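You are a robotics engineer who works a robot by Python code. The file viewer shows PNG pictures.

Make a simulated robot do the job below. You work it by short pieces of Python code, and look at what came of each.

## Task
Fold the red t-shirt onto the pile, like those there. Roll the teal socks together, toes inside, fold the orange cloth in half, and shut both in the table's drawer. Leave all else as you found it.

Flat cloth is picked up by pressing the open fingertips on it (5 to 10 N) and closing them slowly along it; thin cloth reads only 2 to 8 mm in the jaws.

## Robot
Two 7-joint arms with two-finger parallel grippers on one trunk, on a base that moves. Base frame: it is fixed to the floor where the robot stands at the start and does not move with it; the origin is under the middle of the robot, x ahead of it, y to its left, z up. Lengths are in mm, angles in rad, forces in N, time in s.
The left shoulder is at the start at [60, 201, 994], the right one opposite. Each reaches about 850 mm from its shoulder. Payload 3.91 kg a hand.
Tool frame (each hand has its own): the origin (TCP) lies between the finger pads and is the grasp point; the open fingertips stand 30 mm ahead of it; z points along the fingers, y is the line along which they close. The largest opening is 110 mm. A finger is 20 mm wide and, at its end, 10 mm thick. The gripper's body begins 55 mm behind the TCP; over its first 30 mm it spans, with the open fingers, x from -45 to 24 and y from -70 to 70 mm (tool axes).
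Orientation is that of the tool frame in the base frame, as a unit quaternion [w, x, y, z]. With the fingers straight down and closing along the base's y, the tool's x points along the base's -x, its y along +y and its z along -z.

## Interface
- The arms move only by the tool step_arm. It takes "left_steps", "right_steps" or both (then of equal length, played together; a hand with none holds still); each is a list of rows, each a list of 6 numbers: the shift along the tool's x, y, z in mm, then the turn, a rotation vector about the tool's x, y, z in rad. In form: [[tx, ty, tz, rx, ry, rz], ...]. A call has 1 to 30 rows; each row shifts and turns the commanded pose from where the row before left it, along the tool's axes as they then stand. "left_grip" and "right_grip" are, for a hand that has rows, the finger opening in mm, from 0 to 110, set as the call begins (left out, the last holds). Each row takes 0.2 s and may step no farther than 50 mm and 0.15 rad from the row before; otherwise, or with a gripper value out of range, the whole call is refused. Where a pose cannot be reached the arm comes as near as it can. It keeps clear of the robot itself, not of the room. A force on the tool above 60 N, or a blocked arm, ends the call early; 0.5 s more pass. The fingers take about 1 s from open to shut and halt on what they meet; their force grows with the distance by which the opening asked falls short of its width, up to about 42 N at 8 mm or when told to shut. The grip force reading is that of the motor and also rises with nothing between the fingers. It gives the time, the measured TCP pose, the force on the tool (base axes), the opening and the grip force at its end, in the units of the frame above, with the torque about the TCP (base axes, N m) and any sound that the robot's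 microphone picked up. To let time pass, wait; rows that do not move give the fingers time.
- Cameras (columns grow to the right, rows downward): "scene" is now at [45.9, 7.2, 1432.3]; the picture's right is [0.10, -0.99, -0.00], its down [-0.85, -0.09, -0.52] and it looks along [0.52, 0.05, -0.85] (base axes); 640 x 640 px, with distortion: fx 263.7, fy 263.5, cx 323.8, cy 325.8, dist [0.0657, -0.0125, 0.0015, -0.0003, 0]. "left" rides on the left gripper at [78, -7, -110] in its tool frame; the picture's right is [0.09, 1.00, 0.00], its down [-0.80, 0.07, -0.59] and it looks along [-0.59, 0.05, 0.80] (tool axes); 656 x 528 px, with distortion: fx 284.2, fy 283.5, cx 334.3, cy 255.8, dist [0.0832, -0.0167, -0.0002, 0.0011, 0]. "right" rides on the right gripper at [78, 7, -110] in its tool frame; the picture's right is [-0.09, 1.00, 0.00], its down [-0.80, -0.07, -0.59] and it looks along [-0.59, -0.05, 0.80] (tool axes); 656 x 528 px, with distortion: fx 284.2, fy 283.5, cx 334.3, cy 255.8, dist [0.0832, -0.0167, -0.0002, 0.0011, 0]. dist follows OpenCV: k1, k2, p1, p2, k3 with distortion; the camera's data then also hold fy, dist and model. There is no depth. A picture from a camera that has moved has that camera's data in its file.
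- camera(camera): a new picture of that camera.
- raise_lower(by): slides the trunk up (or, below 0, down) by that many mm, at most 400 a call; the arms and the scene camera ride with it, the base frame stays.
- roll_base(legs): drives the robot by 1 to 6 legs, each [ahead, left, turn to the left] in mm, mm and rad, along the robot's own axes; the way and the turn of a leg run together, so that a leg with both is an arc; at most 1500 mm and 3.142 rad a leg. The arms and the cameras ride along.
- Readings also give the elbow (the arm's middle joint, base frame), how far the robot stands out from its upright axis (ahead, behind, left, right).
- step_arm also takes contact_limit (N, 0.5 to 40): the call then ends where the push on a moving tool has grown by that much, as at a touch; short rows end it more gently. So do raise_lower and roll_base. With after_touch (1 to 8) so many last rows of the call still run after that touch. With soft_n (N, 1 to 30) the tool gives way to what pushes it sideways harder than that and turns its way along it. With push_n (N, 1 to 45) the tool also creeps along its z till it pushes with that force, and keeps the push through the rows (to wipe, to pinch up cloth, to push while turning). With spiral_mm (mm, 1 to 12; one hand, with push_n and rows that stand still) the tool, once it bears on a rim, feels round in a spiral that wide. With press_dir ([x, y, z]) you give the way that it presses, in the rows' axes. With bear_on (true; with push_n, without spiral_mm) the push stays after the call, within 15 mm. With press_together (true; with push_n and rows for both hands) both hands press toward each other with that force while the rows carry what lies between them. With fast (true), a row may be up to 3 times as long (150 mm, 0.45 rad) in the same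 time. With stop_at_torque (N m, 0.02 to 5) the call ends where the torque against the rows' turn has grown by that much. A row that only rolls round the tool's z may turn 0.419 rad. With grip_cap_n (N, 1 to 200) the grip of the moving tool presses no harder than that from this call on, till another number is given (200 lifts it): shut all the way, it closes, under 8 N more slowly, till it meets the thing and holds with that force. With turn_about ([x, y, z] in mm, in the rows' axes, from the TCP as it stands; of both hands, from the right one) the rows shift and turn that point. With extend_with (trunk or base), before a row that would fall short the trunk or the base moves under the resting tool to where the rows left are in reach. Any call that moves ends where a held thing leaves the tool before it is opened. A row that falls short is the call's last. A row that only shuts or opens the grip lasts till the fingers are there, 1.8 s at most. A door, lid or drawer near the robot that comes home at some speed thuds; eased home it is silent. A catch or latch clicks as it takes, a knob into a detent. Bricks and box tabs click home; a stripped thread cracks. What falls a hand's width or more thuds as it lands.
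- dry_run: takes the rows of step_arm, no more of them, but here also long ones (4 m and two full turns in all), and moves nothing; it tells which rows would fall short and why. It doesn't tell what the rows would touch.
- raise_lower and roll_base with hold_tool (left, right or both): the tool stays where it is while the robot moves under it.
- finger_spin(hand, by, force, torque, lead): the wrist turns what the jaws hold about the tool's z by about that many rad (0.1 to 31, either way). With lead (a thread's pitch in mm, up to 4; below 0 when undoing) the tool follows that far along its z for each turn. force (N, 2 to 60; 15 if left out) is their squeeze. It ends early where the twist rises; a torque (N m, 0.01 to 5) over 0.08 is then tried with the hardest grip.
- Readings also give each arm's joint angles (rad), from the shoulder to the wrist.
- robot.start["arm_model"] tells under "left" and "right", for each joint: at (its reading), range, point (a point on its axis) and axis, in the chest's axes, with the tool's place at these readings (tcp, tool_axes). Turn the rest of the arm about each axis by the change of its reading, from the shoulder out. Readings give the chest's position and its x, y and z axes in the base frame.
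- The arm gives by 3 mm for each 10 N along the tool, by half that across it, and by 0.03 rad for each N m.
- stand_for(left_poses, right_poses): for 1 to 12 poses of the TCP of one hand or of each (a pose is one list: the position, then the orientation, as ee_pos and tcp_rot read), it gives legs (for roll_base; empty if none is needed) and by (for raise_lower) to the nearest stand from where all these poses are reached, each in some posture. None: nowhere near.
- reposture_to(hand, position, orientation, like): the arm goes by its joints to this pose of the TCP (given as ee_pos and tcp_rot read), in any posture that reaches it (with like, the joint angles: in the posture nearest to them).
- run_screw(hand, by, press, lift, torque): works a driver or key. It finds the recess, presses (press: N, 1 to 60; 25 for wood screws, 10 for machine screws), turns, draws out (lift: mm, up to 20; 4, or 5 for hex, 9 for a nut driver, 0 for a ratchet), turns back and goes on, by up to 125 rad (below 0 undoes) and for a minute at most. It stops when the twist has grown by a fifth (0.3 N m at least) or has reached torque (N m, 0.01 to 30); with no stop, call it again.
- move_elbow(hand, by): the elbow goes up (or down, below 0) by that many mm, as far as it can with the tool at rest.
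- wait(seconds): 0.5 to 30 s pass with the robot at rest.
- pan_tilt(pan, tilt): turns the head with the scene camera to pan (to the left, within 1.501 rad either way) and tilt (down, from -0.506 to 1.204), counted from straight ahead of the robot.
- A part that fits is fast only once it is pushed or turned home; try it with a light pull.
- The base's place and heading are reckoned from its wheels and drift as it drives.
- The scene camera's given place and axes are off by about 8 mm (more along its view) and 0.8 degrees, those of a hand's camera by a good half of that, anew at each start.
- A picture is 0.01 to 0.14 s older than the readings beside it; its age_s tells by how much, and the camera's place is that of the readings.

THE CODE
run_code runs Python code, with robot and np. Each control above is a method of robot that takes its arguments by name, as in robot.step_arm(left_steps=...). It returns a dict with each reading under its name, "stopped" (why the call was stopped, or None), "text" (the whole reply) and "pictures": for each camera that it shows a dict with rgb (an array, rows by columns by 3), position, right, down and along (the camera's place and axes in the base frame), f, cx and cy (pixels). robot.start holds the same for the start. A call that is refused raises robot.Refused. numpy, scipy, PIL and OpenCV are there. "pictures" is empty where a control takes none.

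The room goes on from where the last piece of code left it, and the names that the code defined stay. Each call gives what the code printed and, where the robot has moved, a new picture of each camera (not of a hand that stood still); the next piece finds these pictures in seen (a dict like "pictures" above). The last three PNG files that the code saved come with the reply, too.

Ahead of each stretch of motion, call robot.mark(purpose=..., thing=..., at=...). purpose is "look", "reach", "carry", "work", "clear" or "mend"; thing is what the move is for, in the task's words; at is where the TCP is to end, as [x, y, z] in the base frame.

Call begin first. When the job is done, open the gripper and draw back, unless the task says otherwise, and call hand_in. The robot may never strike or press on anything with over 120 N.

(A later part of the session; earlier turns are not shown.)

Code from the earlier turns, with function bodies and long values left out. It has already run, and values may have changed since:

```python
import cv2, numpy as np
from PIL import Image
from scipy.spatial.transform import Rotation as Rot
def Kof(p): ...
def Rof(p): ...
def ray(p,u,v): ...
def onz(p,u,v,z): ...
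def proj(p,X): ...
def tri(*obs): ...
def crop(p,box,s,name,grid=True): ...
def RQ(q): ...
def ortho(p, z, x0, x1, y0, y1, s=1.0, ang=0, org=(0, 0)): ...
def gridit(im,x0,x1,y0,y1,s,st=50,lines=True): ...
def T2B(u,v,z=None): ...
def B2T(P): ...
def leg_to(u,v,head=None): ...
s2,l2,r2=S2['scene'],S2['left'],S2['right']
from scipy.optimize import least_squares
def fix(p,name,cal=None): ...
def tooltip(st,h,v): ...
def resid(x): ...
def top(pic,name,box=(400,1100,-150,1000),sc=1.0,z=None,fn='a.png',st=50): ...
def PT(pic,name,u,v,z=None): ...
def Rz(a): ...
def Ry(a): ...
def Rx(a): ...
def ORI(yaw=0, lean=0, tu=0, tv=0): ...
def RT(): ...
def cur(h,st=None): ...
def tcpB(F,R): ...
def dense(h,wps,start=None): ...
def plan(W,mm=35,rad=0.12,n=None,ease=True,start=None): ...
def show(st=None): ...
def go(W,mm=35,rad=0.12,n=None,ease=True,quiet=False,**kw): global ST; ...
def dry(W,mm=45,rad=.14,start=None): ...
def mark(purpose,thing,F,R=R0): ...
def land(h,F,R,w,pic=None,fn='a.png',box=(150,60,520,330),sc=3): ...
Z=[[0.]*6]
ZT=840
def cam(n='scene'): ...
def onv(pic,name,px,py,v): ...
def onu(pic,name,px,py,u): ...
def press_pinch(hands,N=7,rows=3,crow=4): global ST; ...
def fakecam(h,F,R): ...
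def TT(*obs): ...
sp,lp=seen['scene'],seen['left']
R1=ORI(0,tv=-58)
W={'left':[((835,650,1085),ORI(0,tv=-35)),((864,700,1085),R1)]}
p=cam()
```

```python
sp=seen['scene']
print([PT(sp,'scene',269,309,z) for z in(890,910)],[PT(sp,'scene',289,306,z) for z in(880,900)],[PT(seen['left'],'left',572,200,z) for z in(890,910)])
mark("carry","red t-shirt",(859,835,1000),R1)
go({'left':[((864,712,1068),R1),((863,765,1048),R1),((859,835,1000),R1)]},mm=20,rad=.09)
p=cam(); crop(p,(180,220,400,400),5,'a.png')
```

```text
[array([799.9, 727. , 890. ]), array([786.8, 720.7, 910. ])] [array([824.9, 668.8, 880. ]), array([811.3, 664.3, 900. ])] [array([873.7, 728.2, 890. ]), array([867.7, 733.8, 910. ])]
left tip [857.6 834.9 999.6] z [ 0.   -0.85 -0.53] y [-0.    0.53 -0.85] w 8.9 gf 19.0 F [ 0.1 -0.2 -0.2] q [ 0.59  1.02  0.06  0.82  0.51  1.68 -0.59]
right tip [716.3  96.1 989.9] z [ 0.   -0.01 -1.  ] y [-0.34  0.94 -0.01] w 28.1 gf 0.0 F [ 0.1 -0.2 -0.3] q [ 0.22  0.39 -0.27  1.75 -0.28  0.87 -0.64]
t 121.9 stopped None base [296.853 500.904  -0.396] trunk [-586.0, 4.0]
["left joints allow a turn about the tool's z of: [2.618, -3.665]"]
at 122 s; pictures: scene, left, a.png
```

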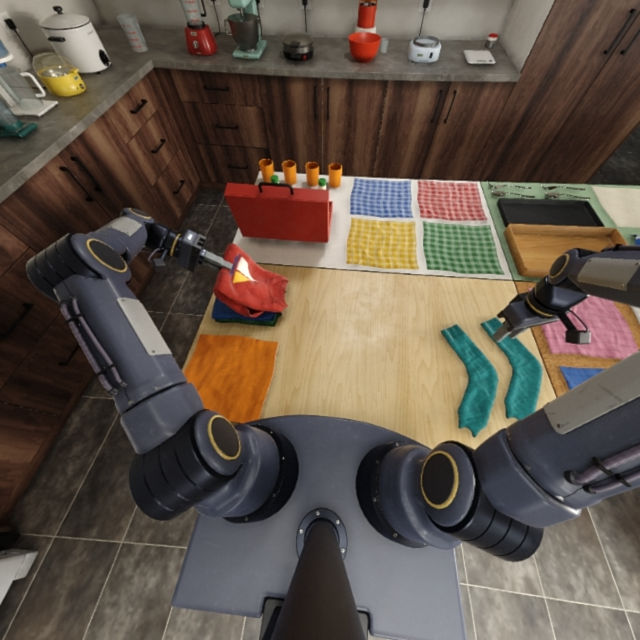

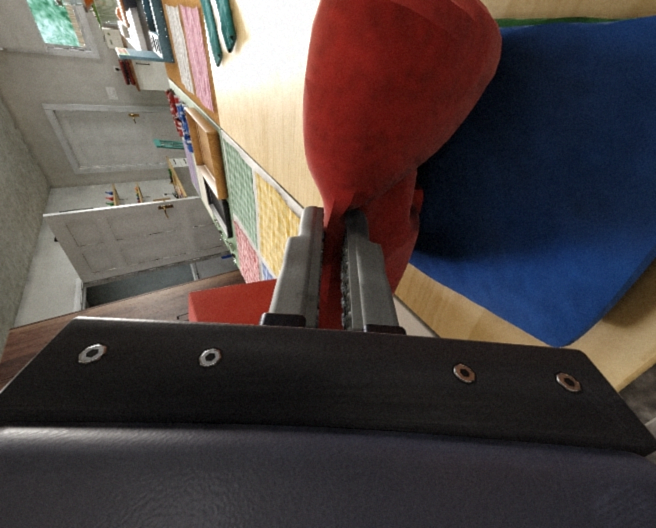

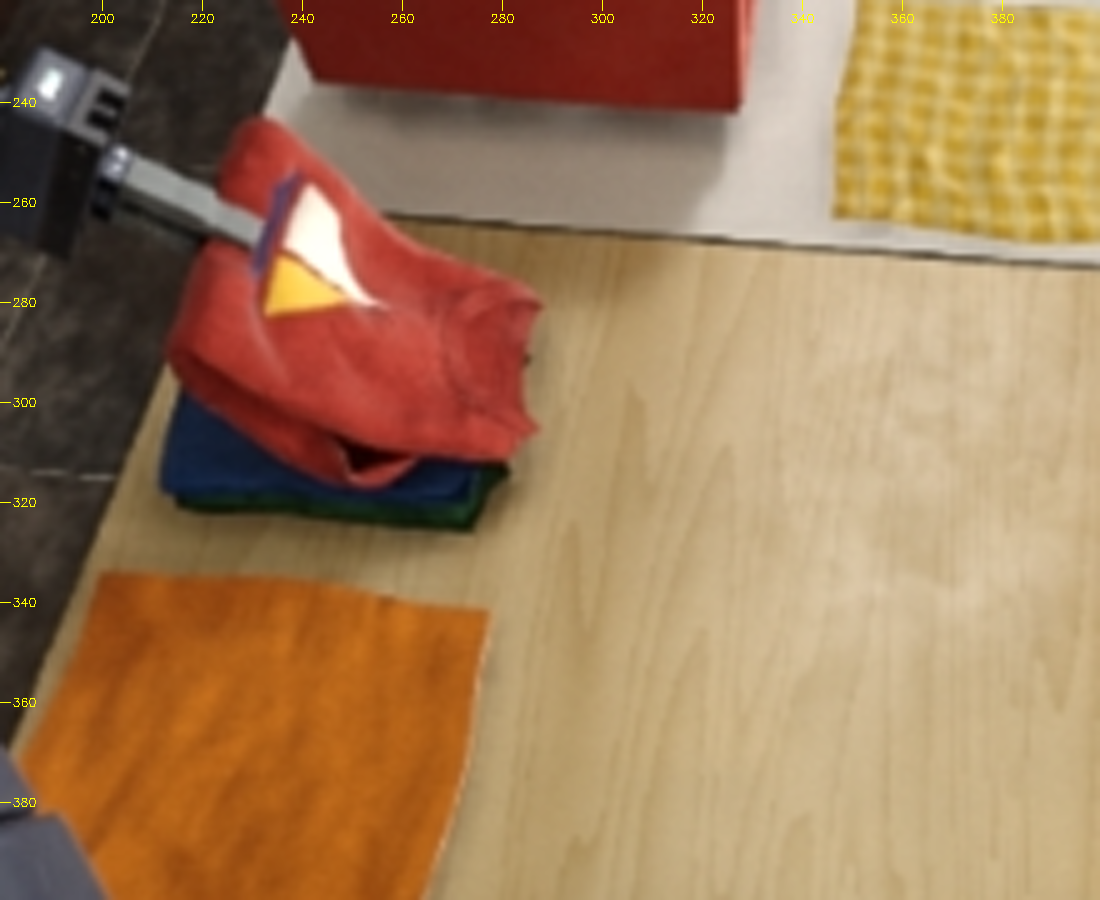

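```python
mark("carry","red t-shirt",(851,888,903),R1)
go({'left':[((854,872,950),R1),((851,888,903),R1)]},mm=18,rad=.09)
p=cam(); top(p,'scene',(700,1020,640,980),3,z=890,fn='a.png')
```

```text
left tip [851.3 888.5 903.2] z [-0.01 -0.85 -0.53] y [-0.    0.53 -0.85] w 8.9 gf 19.5 F [-0.1 -0.4  0.4] q [ 0.69  1.31  0.04  0.46  0.47  1.8  -0.67]
right tip [716.3  96.1 989.9] z [ 0.   -0.01 -1.  ] y [-0.34  0.94 -0.01] w 28.1 gf 0.0 F [ 0.1 -0.2 -0.2] q [ 0.22  0.39 -0.27  1.75 -0.28  0.87 -0.64]
t 124.0 stopped None base [296.853 500.904  -0.396] trunk [-586.0, 4.0]
["left joints allow a turn about the tool's z of: [2.443, -3.665]"]
at 125 s; pictures: scene, left, a.png
```

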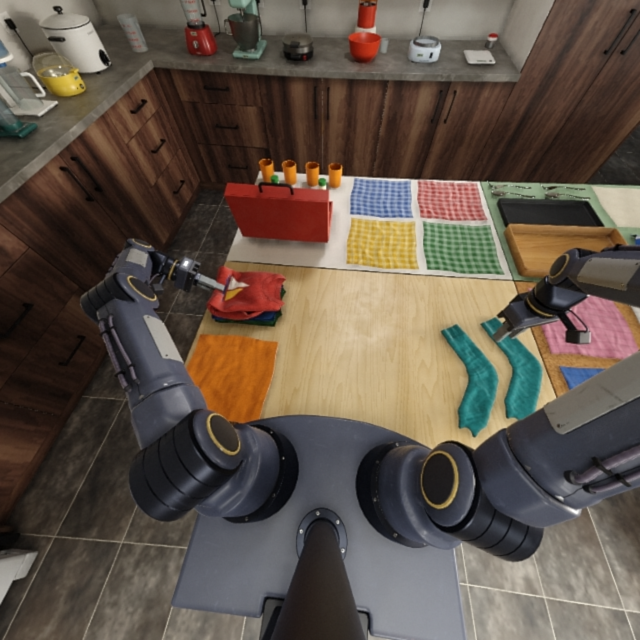

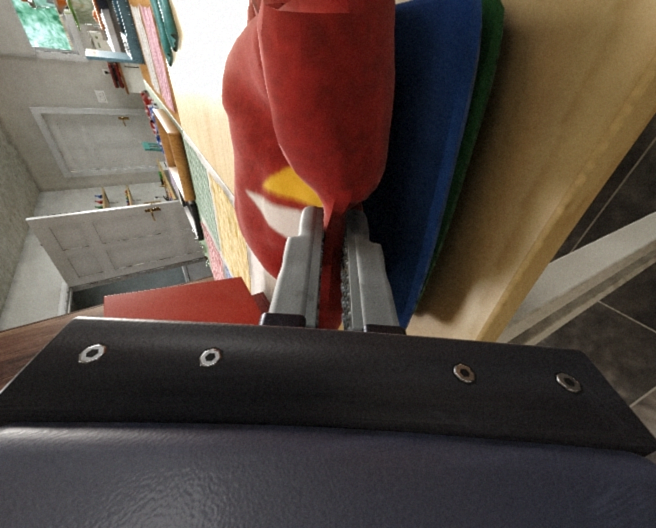

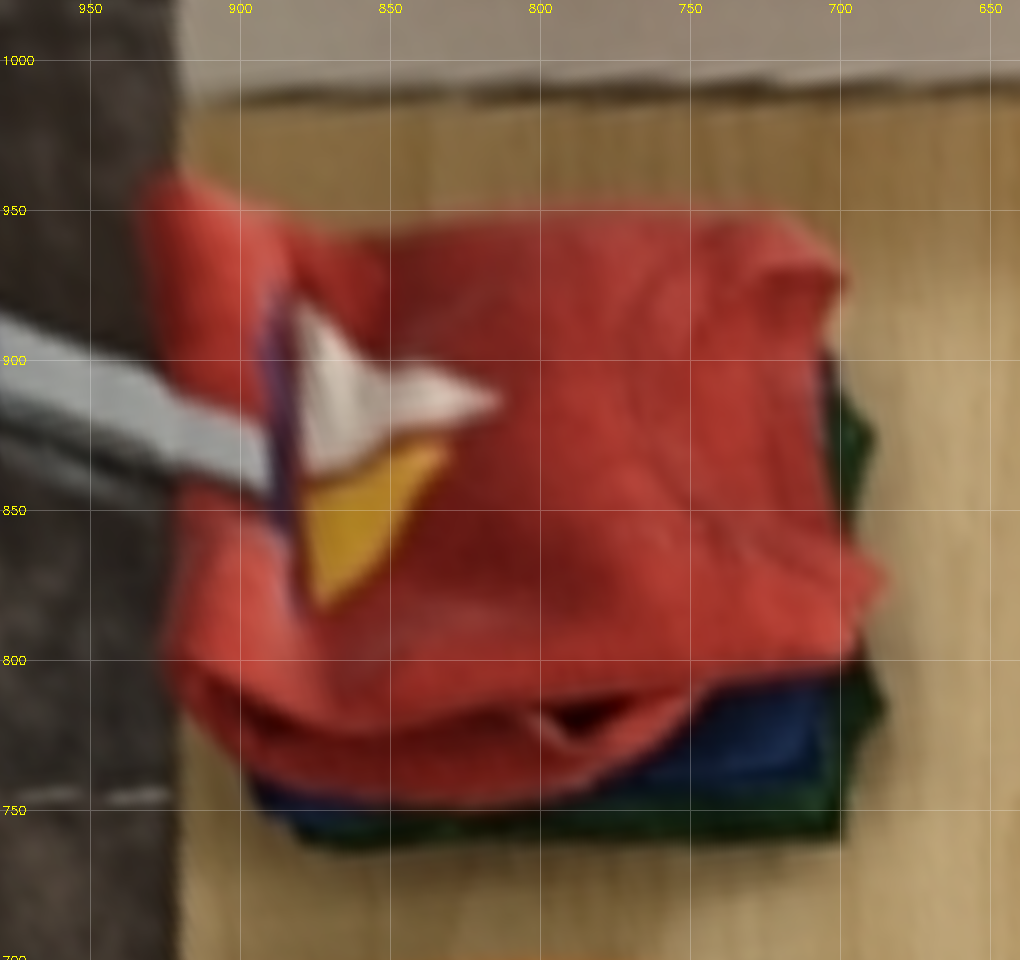

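```python
mark("clear","red t-shirt",(790,880,1010),ORI(0,tv=-10))
ST=robot.step_arm(left_steps=Z,left_grip=24)
W={'left':[((850,922,913),ORI(0,tv=-49)),((848,945,935),ORI(0,tv=-40)),((830,930,985),ORI(0,tv=-25)),((790,880,1010),ORI(0,tv=-10))]}
dry(W)
go(W,mm=22,rad=.1)
p=cam(); top(p,'scene',(700,1020,640,980),3,z=890,fn='a.png')
```

```text
8 every row is in reach
left tip [ 788.5  879.9 1009.3] z [ 0.   -0.17 -0.99] y [-0.01  0.99 -0.17] w 24.1 gf 0.0 F [ 0.2  0.1 -0.1] q [ 0.17  0.55 -0.3   1.44  0.    1.09 -0.43]
right tip [716.4  95.8 989.7] z [ 0. -0. -1.] y [-0.34  0.94 -0.01] w 28.1 gf 0.1 F [ 0.  -0.3  0. ] q [ 0.22  0.39 -0.27  1.75 -0.28  0.87 -0.64]
t 128.3 stopped None base [296.853 500.904  -0.396] trunk [-586.0, 4.0]
["left joints allow a turn about the tool's z of: [2.967, -4.014]"]
at 128 s; pictures: scene, left, a.png
```

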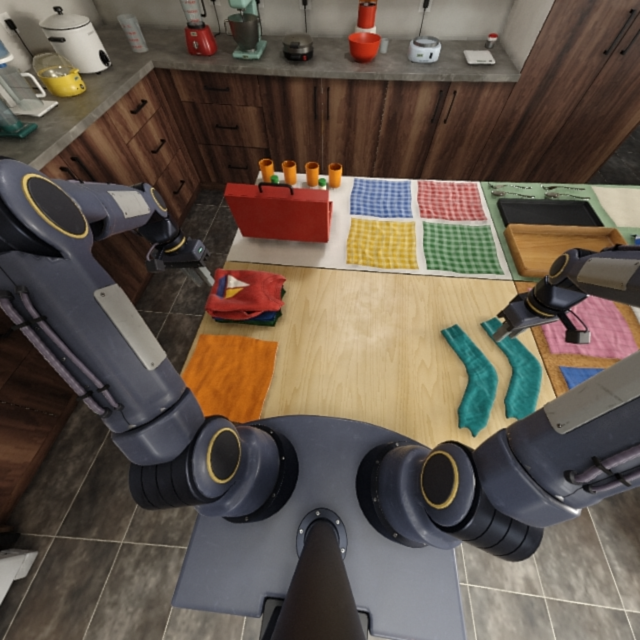

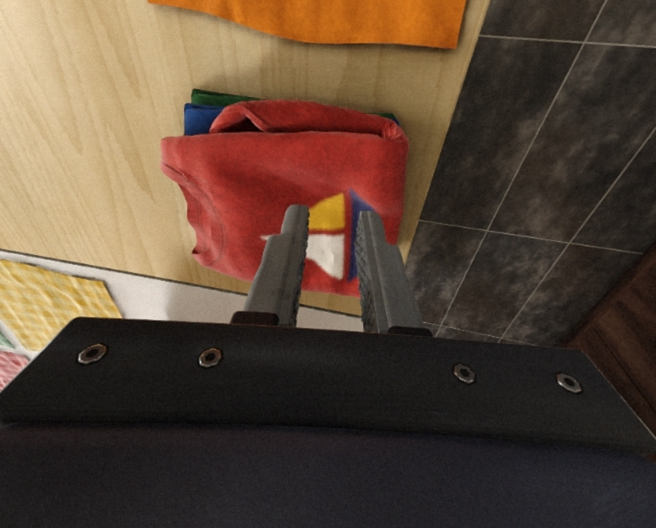

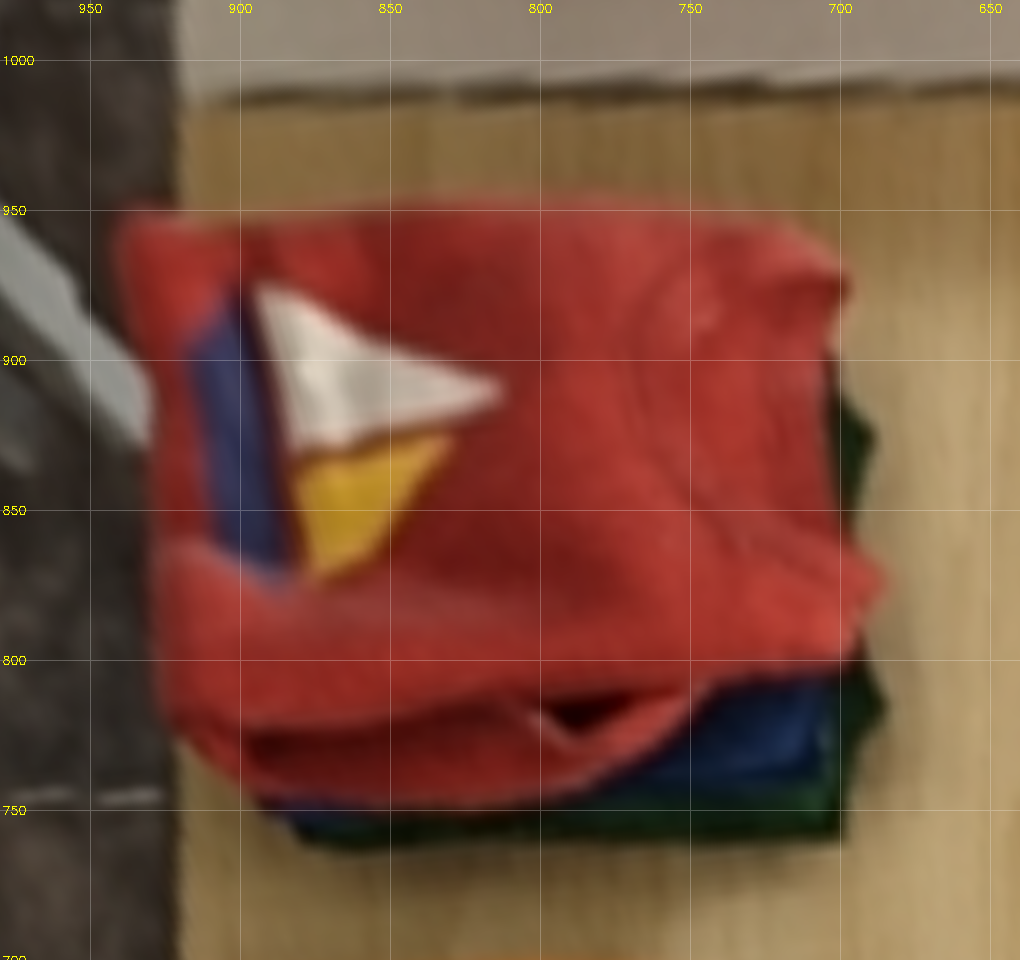

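```python
sp,lp=seen['scene'],seen['left']; PILE1=(sp,lp)
crop(lp,(140,70,440,310),4,'a.png'); crop(sp,(195,260,300,335),10,'b.png')
```

```text
at 128 s; pictures: a.png, b.png
```

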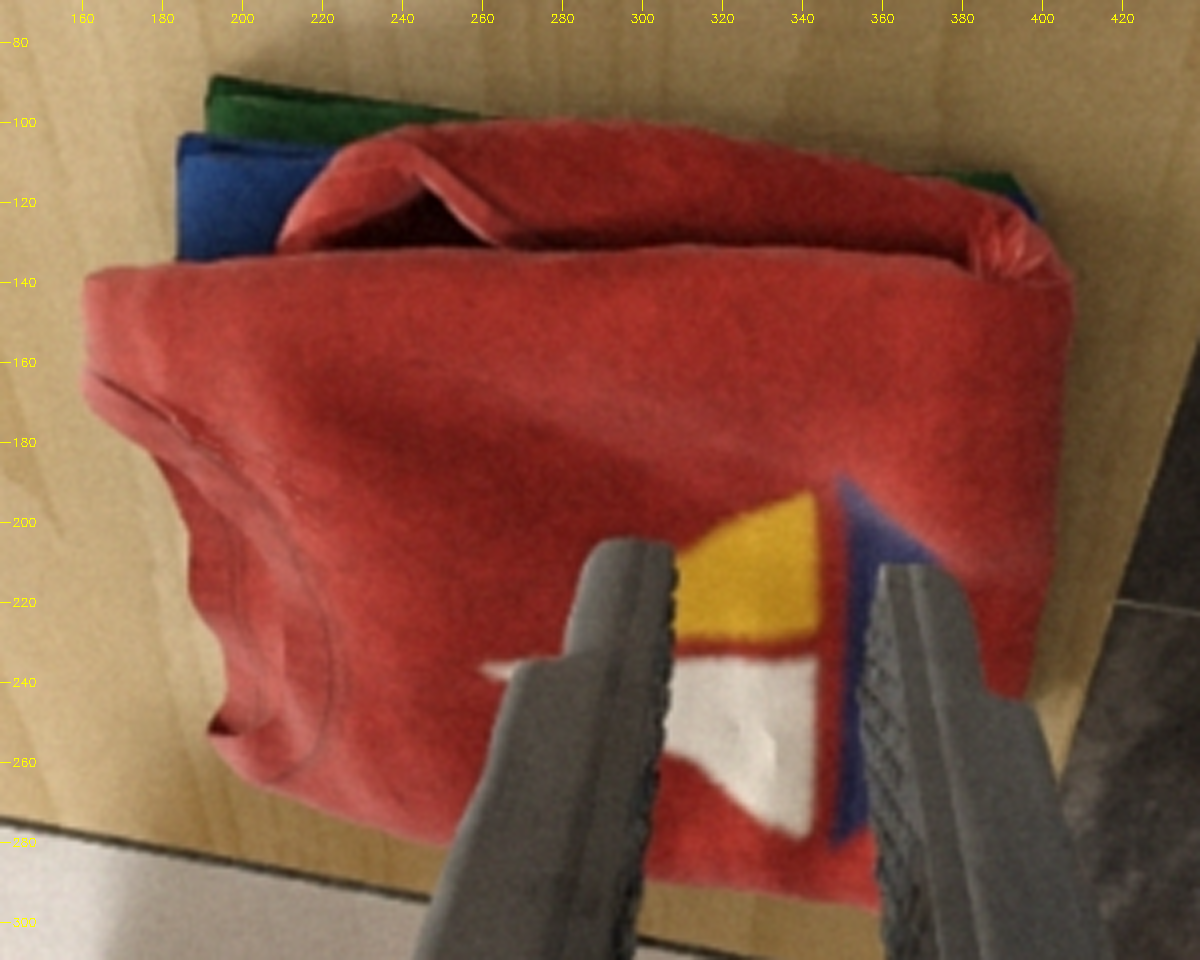

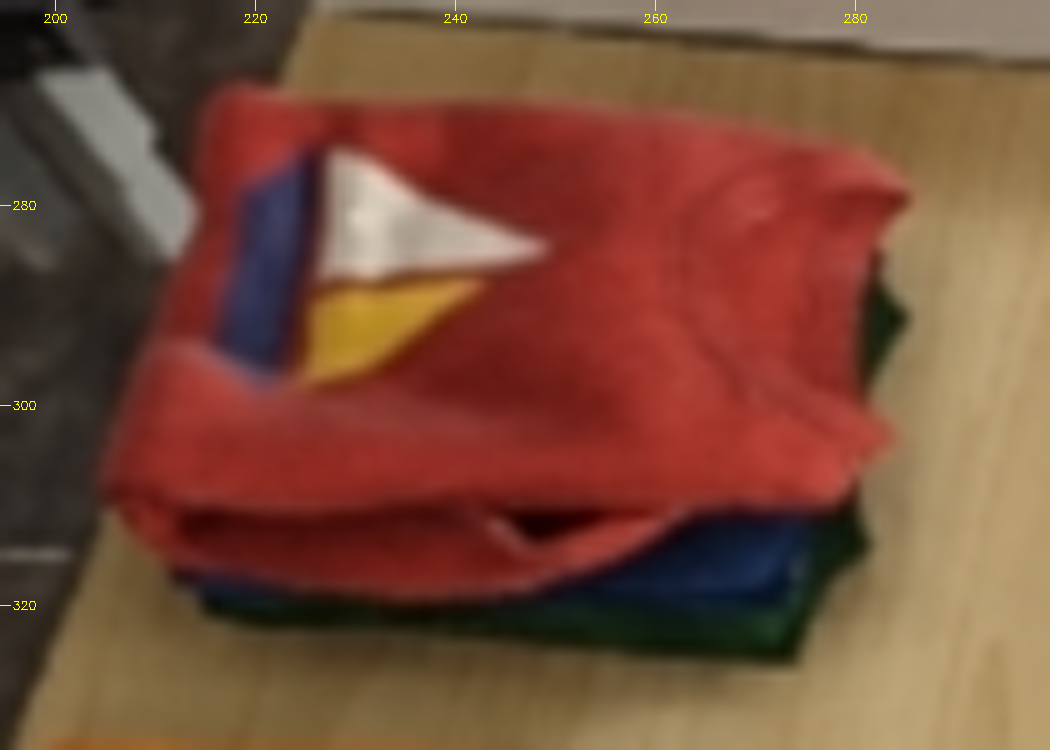

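```python
for n,a,b in (('mast tip',(249,284),(260,236.5)),('yellow corner',(224.5,297.5),(342.5,192.5)),('white far',(227.5,274.5),(341,279)),('white near',(226,287),(343,234)),('hull near',(221,298),(349.5,189)),
 ('collar near',(283.3,303),(160.5,165)),('collar far',(285.3,279),(191.5,252.5)),('shoulder near',(277.5,309),(161,139)),('fold near',(205,307),(407,142)),('hem kink',(247.5,314.5),(245,112)),('blue NR',(273.5,320),(184,103.5)),('green NR',(274,325.5),(193,88.5))):
    print(n,TT((sp,'scene',*a),(lp,'left',*b)))
```

```text
mast tip (array([869.7, 801.3, 918.2]), [0.1, 0.1])
yellow corner (array([819.9, 871.7, 900.6]), [1.1, 1.1])
white far (array([907.5, 883.6, 911.1]), [0.6, 0.6])
white near (array([860.5, 877.9, 902.4]), [0.9, 0.9])
hull near (array([812.2, 878. , 907.7]), [0.8, 0.8])
collar near (array([833.3, 688.7, 882.2]), [0.1, 0.1])
collar far (array([934.9, 700. , 883.2]), [1.6, 1.6])
shoulder near (array([805.1, 701.2, 887.7]), [0.7, 0.7])
fold near (array([769.2, 913. , 913.1]), [2.2, 2.2])
hem kink (array([768.8, 786.1, 896.1]), [0.1, 0.1])
blue NR (array([778.6, 712.8, 861.7]), [0.4, 0.4])
green NR (array([768.9, 712.3, 842.9]), [0.1, 0.1])
at 128 s; pictures: none, as the robot has not moved
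```

```python
RV=ORI(80,48)
W={'left':[((800,760,1005),ORI(30,5)),((825,650,950),ORI(65,30)),((835,610,892),RV)]}
dry(W)
mark("look","red t-shirt",(835,610,892),RV)
go(W,mm=40,rad=.14,left_grip=110)
lp=cam('left'); crop(lp,(180,130,500,330),4,'a.png')
im=cv2.resize(lp['rgb'][130:330,180:500][::-1,::-1],None,fx=4,fy=4,interpolation=cv2.INTER_CUBIC); Image.fromarray(im).save('a.png')
```

```text
14 every row is in reach
left tip [835.4 609.3 893.2] z [ 0.14  0.73 -0.67] y [-0.98  0.18 -0.01] w 109.9 gf 0.0 F [-0.4  0.7  0.1] q [-0.96  1.57 -0.93  1.27 -0.08  1.04  2.  ]
right tip [716.2  94.7 989.3] z [ 0. -0. -1.] y [-0.34  0.94 -0.01] w 28.1 gf 0.0 F [ 0.1 -0.3  0. ] q [ 0.22  0.39 -0.27  1.75 -0.28  0.87 -0.64]
t 132.1 stopped None base [296.853 500.904  -0.396] trunk [-586.0, 4.0]
["left joints allow a turn about the tool's z of: [5.585, -1.571]"]
at 132 s; pictures: scene, left, a.png
```

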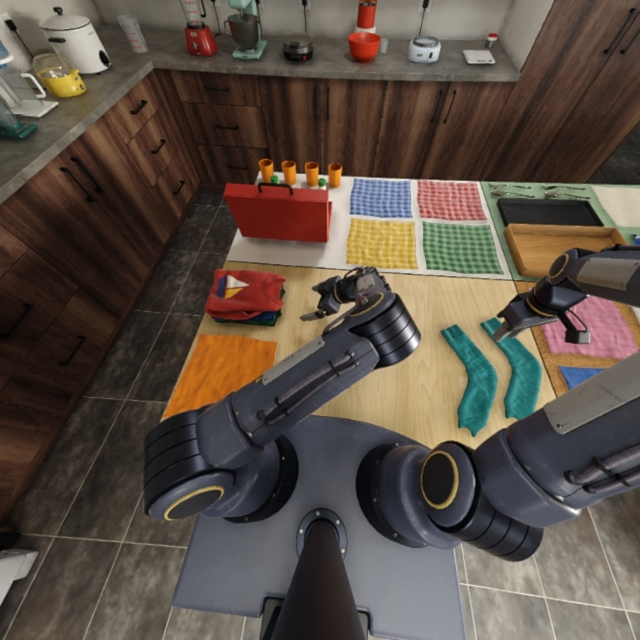

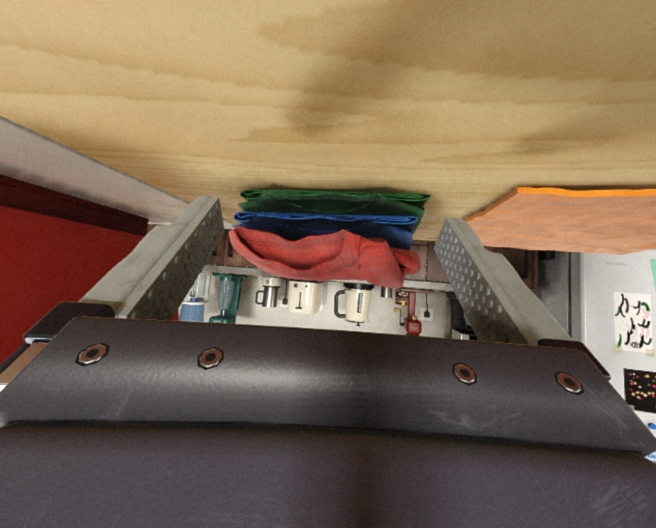

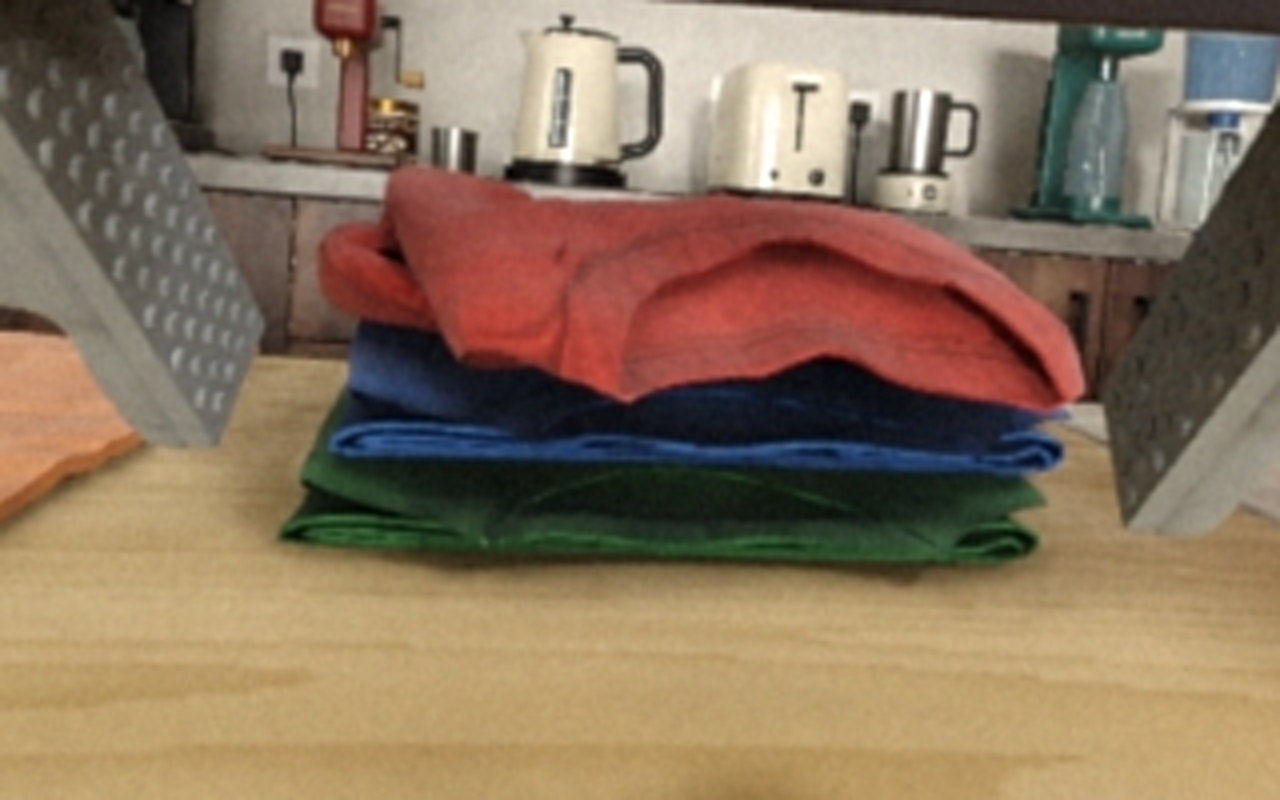

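```python
sp=cam(); rp=cam('right')
top(sp,'scene',(470,900,-130,230),2.6,z=846,fn='a.png',st=25); top(rp,'right',(470,900,-130,230),2.6,z=846,fn='b.png',st=25); top(r2,'right',(470,900,-130,230),2.6,z=846,fn='c.png',st=25)
```

```text
at 132 s; pictures: a.png, b.png, c.png
```

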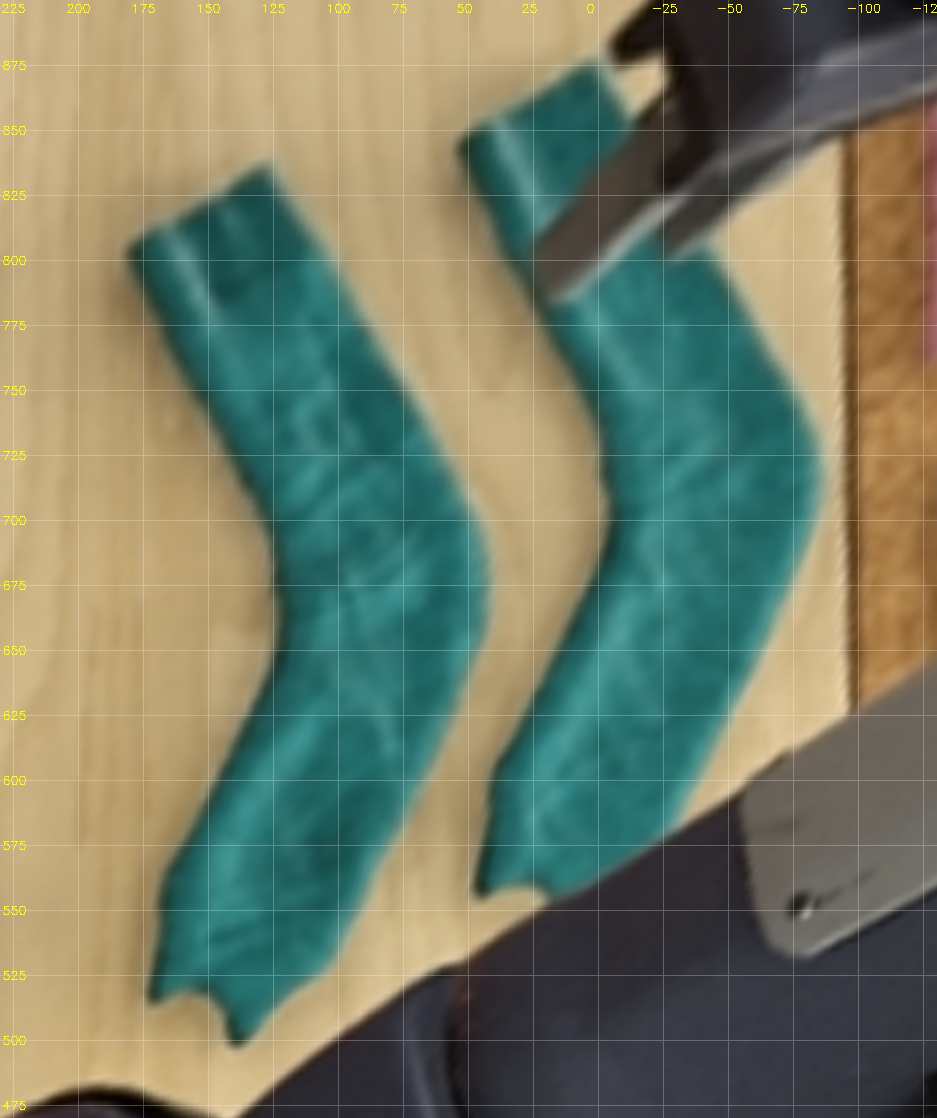

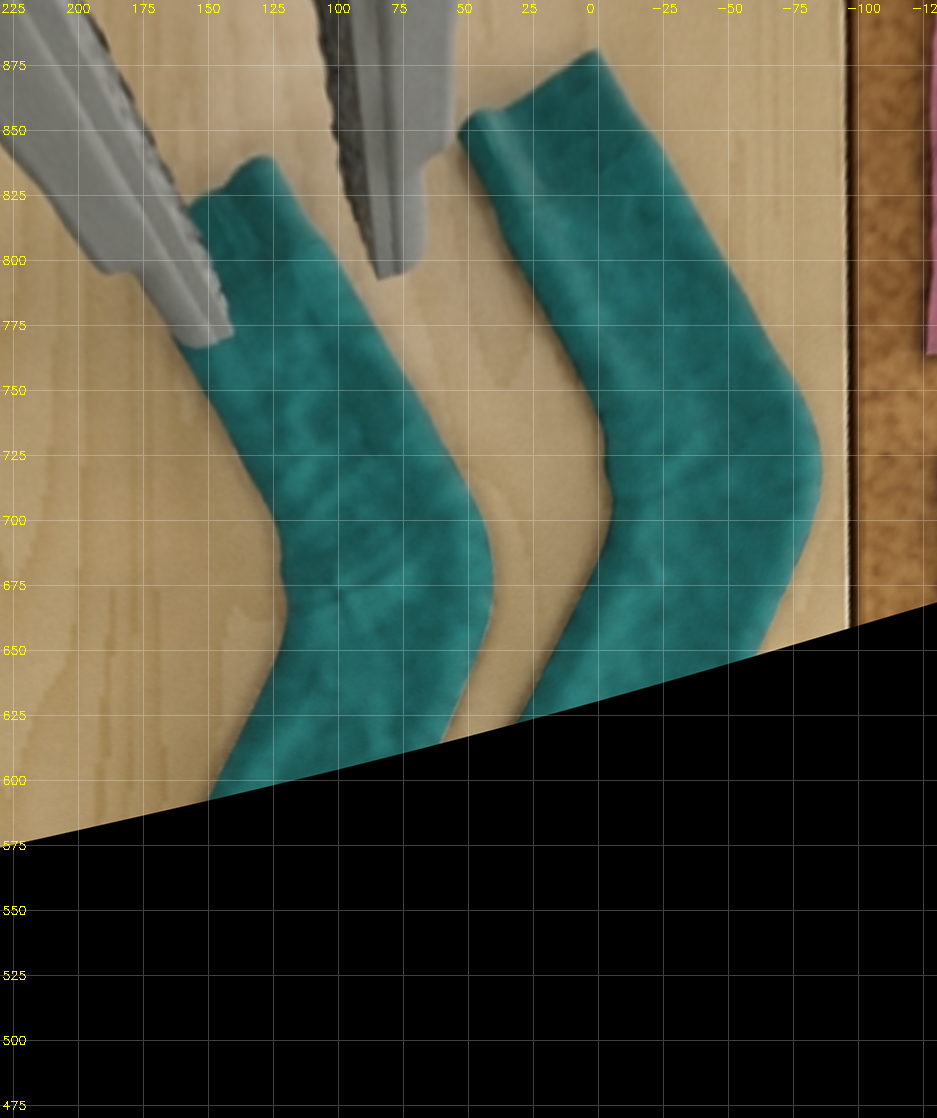

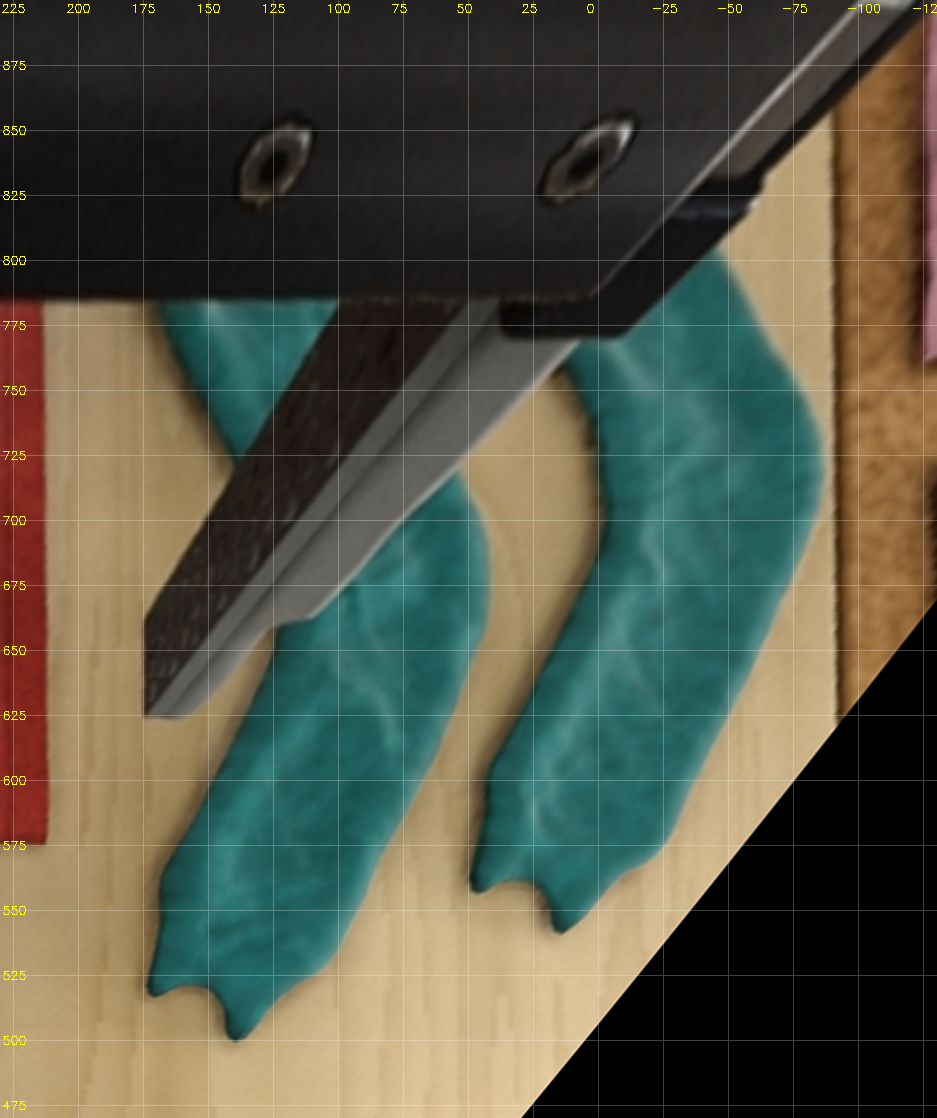

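```python
AM=robot.start['arm_model']
def FK(h,q,st=None,full=False):
    st=st or ST; m=AM[h]; R=np.eye(3); t=np.zeros(3); pts=[]
    for i in range(7):
        a=np.array(m['axis'][i]); p=np.array(m['point'][i]); pts.append(R@p+t)
        Ri=Rot.from_rotvec(a/np.linalg.norm(a)*(q[i]-m['at'][i])).as_matrix()
        t=t+R@(p-Ri@p); R=R@Ri
    P=R@np.array(m['tcp'])+t; Rt=R@np.array(m['tool_axes']).T
    C=np.array(st['chest axes']).T; c=np.array(st['chest position'])
    Rt=RT().T@C@Rt; F=B2T(C@P+c)+30*Rt[:,2]
    return (F,Rt,[B2T(C@p+c) for p in pts]) if full else (F,Rt)
for h in('left','right'):
    F,R=FK(h,ST[h+'_joint angles']); F2,R2=cur(h); print(F-F2,Rot.from_matrix(R.T@R2).magnitude())
def straight(h,F,zdir,q0):
    rg=np.array(AM[h]['range'])
    def f(x):
        Fx,R=FK(h,list(x)+[0,0,0]); return np.r_[Fx-F,300*(R[:,2]-zdir)]
    s=least_squares(f,q0,bounds=(rg[:4,0],rg[:4,1])); return s.x,s.cost
def mand(elbow_dir,yaw,pitch):
    pass
# list tips reachable with a straight wrist for several pointing directions
for yaw in(-90,-75,-60):
  for pitch in(0,15,30):
    z=np.array([np.cos(np.radians(yaw))*np.cos(np.radians(pitch)),np.sin(np.radians(yaw))*np.cos(np.radians(pitch)),-np.sin(np.radians(pitch))])
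    for u in(660,740):
        def f(x):
            Fx,R=FK('left',list(x)+[0,0,0]); return np.r_[Fx[0]-u,Fx[2]-1000,300*(R[:,2]-z)]
        rg=np.array(AM['left']['range']); best=None
        for q0 in([0.5,1.2,1.2,1.8],[0.5,1.2,-1.2,1.8],[0,1,0.5,1.5],[-.5,1.3,1,1.5]):
            s=least_squares(f,q0,bounds=(rg[:4,0],rg[:4,1]))
            if s.cost<1:
                Fx,R,pts=FK('left',list(s.x)+[0,0,0],full=True); print(yaw,pitch,Fx.round(),s.x.round(2),'elbow',pts[3].round()); break
```

```text
[-1.302  0.308  1.016] 0.0013298387007630648
[-1.208 -0.179  1.463] 0.0029290775860035586
-90 0 [ 660.  216. 1000.] [0.34 1.91 1.12 1.75] elbow [ 660.  763. 1000.]
-90 15 [ 660.  329. 1000.] [0.45 1.42 0.96 2.03] elbow [ 660.  857. 1142.]
-90 30 [ 660.  311. 1000.] [0.11 1.11 0.77 1.99] elbow [ 660.  784. 1273.]
-75 0 [ 660.  436. 1000.] [1.08 1.7  1.01 2.25] elbow [ 518.  964. 1000.]
-75 0 [ 740.  366. 1000.] [0.76 1.77 1.11 1.95] elbow [ 598.  894. 1000.]
-75 15 [ 660.  488. 1000.] [1.04 1.27 1.03 2.34] elbow [ 523.  998. 1142.]
-75 15 [ 740.  426. 1000.] [0.73 1.33 1.02 2.06] elbow [ 603.  936. 1142.]
-75 30 [ 660.  500. 1000.] [0.83 0.9  0.97 2.36] elbow [ 537.  958. 1273.]
-75 30 [ 740.  419. 1000.] [0.43 1.   0.82 2.04] elbow [ 617.  877. 1273.]
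-60 0 [ 660.  534. 1000.] [1.49 1.66 1.   2.41] elbow [ 386. 1008. 1000.]
-60 0 [ 740.  516. 1000.] [1.25 1.68 1.12 2.19] elbow [ 466.  990. 1000.]
-60 15 [ 660.  581. 1000.] [1.46 1.23 1.1  2.46] elbow [ 396. 1038. 1142.]
-60 15 [ 740.  562. 1000.] [1.2  1.25 1.11 2.24] elbow [ 476. 1020. 1142.]
-60 30 [ 660.  597. 1000.] [1.31 0.83 1.13 2.48] elbow [ 423. 1007. 1273.]
-60 30 [ 740.  568. 1000.] [0.98 0.87 1.   2.24] elbow [ 503.  979. 1273.]
at 132 s; pictures: none, as the robot has not moved
```

```python
def zdir(yaw,pitch): 
    a,b=np.radians(yaw),np.radians(pitch); return np.array([np.cos(a)*np.cos(b),np.sin(a)*np.cos(b),-np.sin(b)])
zM=zdir(-80,15); rg=np.array(AM['left']['range'])
def f(x):
    Fx,R=FK('left',list(x)+[0,0,0]); return np.r_[Fx[0]-720,Fx[2]-1000,300*(R[:,2]-zM)]
s_=least_squares(f,[.7,1.3,1,2],bounds=(rg[:4,0],rg[:4,1])); q4=list(s_.x)
RM0=ORI(-80,75)   # camera side down
print(np.round(q4,3),RM0[:,2],zM)
for tot in(-5.7,-5,-4,-3,0,3,4,5,5.7):
    Fx,R=FK('left',q4+[tot/2,0,tot/2]); print(tot,Fx.round(1),'x',R[:,0].round(2),'roll',np.degrees(Rot.from_matrix(RM0.T@R).as_rotvec()).round(1))
```

```text
[0.622 1.364 0.996 2.03 ] [ 0.168 -0.951 -0.259] [ 0.168 -0.951 -0.259]
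-5.7 [ 720.   386.9 1000.1] x [-0.71 -0.3   0.64] roll [  -0.     0.  -131.2]
-5 [ 720.   386.9 1000.1] x [-0.11 -0.28  0.95] roll [  -0.     0.  -171.3]
-4 [ 720.   386.9 1000. ] x [ 0.77 -0.04  0.64] roll [  0.   -0.  131.4]
-3 [ 720.   386.9 1000. ] x [ 0.94  0.24 -0.26] roll [ 0.  -0.  74.1]
0 [ 720.   386.9 1000. ] x [-0.97 -0.21  0.13] roll [ -0.    0.  -97.7]
3 [719.9 386.9 999.9] x [0.99 0.17 0.01] roll [ 0.   0.  90.4]
4 [719.9 386.9 999.9] x [ 0.5   0.31 -0.81] roll [ 0.   0.  33.1]
5 [ 719.9  386.9 1000. ] x [-0.45  0.16 -0.88] roll [  0.    0.  -24.2]
5.7 [ 719.9  386.9 1000. ] x [-0.91 -0.05 -0.42] roll [  0.    0.  -64.3]
at 132 s; pictures: none, as the robot has not moved
```

```python
RB=ORI(116)
mark("reach","teal socks",(834,12,ZT+38),RB)
go({'left':[((800,560,960),ORI(70,40)),((740,480,1030),ORI(40,25))],'right':[((790,45,945),ORI(80)),((834,12,ZT+38),RB)]},mm=40,rad=.14,right_grip=50,left_grip=60)
land('right',(834,12,ZT+4),RB,50,pic=cam('right'),fn='b.png')
qM=q4+[2.29,0,2.29]; q0=np.array(ST['left_joint angles'])
for a in np.linspace(0,1,9):
    Fx,R,pts=FK('left',q0+(np.array(qM)-q0)*a,full=True); print(Fx.round(),'cam',(Fx+R@[78,-7,-140]).round(),'elbow',pts[3].round())
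```

```text
left tip [ 739.8  479.  1029.8] z [ 0.32  0.27 -0.91] y [-0.64  0.77  0.  ] w 59.6 gf 0.0 F [-0.3  0.4 -0.2] q [-1.29  0.92 -0.74  1.7  -0.16  0.86  1.5 ]
right tip [833.4  11.8 878. ] z [-0.  0. -1.] y [-0.9  -0.44 -0.  ] w 50.0 gf 0.1 F [ 0.1 -0.2 -0.1] q [ 0.6   0.92  0.12  1.1  -0.48  1.   -2.32]
t 135.2 stopped None base [296.853 500.904  -0.396] trunk [-586.0, 4.0]
["left joints allow a turn about the tool's z of: [5.061, -2.269]", "right joints allow a turn about the tool's z of: [5.934, -0.873]"]
[ 739.  479. 1031.] cam [ 644.  390. 1125.] elbow [ 434.  528. 1422.]
[690. 451. 938.] cam [ 652.  372. 1073.] elbow [ 498.  538. 1403.]
[644. 413. 887.] cam [ 670.  365. 1038.] elbow [ 559.  563. 1377.]
[619. 374. 870.] cam [ 696.  375. 1010.] elbow [ 611.  603. 1345.]
[618. 343. 875.] cam [720. 402. 984.] elbow [ 650.  655. 1308.]
[636. 329. 893.] cam [732. 440. 957.] elbow [ 673.  716. 1268.]
[663. 333. 918.] cam [727. 479. 939.] elbow [ 677.  781. 1226.]
[692. 352. 953.] cam [708. 511. 938.] elbow [ 662.  847. 1183.]
[ 720.  387. 1000.] cam [686. 539. 961.] elbow [ 628.  907. 1142.]
at 135 s; pictures: scene, right, left, b.png
```

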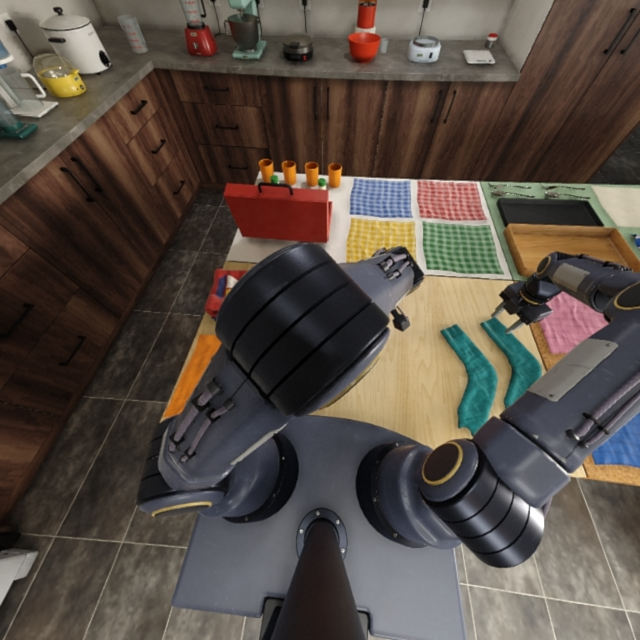

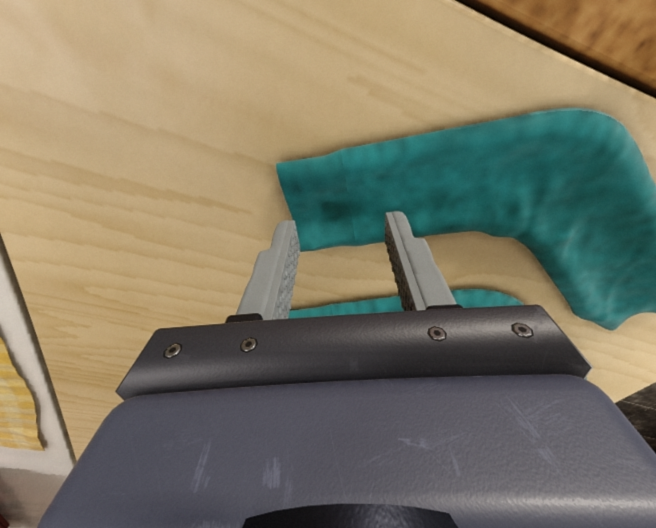

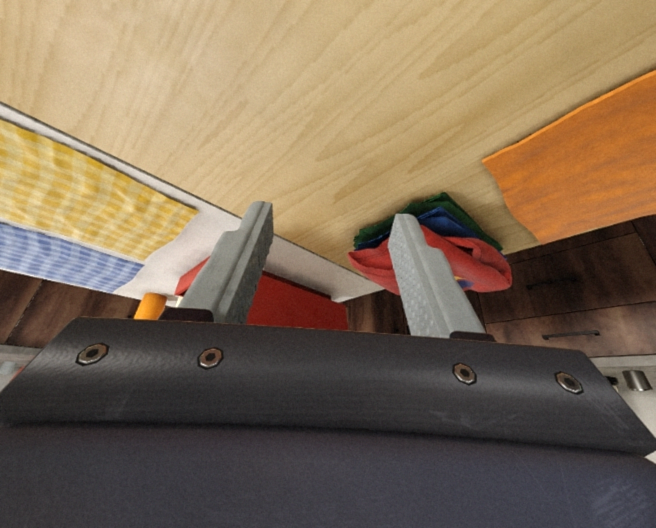

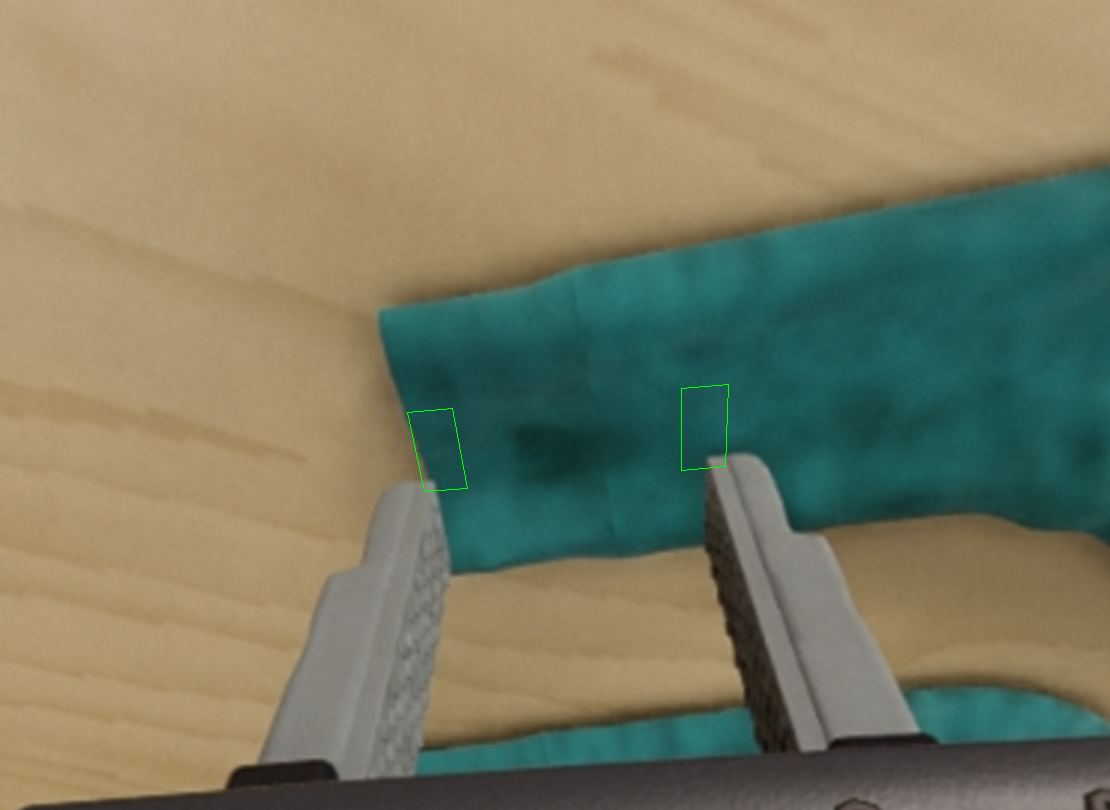

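```python
def quatB(R):
    q=Rot.from_matrix(RT()@R).as_quat(); return [float(q[3]),float(q[0]),float(q[1]),float(q[2])]
FM=np.array([720,387,1000.])
mark("reach","teal socks",FM,RM0)
try:
    ST=robot.reposture_to(hand='left',position=tcpB(FM,RM0),orientation=quatB(RM0),like=[float(x) for x in qM]); show()
except robot.Refused as e: print('refused',e)
```

```text
left tip [ 720.7  387.4 1000.3] z [ 0.17 -0.95 -0.26] y [ 0.98  0.18 -0.01] w 59.6 gf 0.0 F [-0.1  0.1  0.5] q [0.61 1.34 0.99 2.04 2.28 0.02 2.32]
right tip [833.2  12.2 878.2] z [-0.  0. -1.] y [-0.9  -0.44 -0.  ] w 50.0 gf 0.0 F [ 0.1 -0.2 -0.3] q [ 0.6   0.91  0.12  1.1  -0.47  1.   -2.32]
t 139.3 stopped None base [296.853 500.904  -0.396] trunk [-586.0, 4.0]
at 139 s; pictures: scene, left
```

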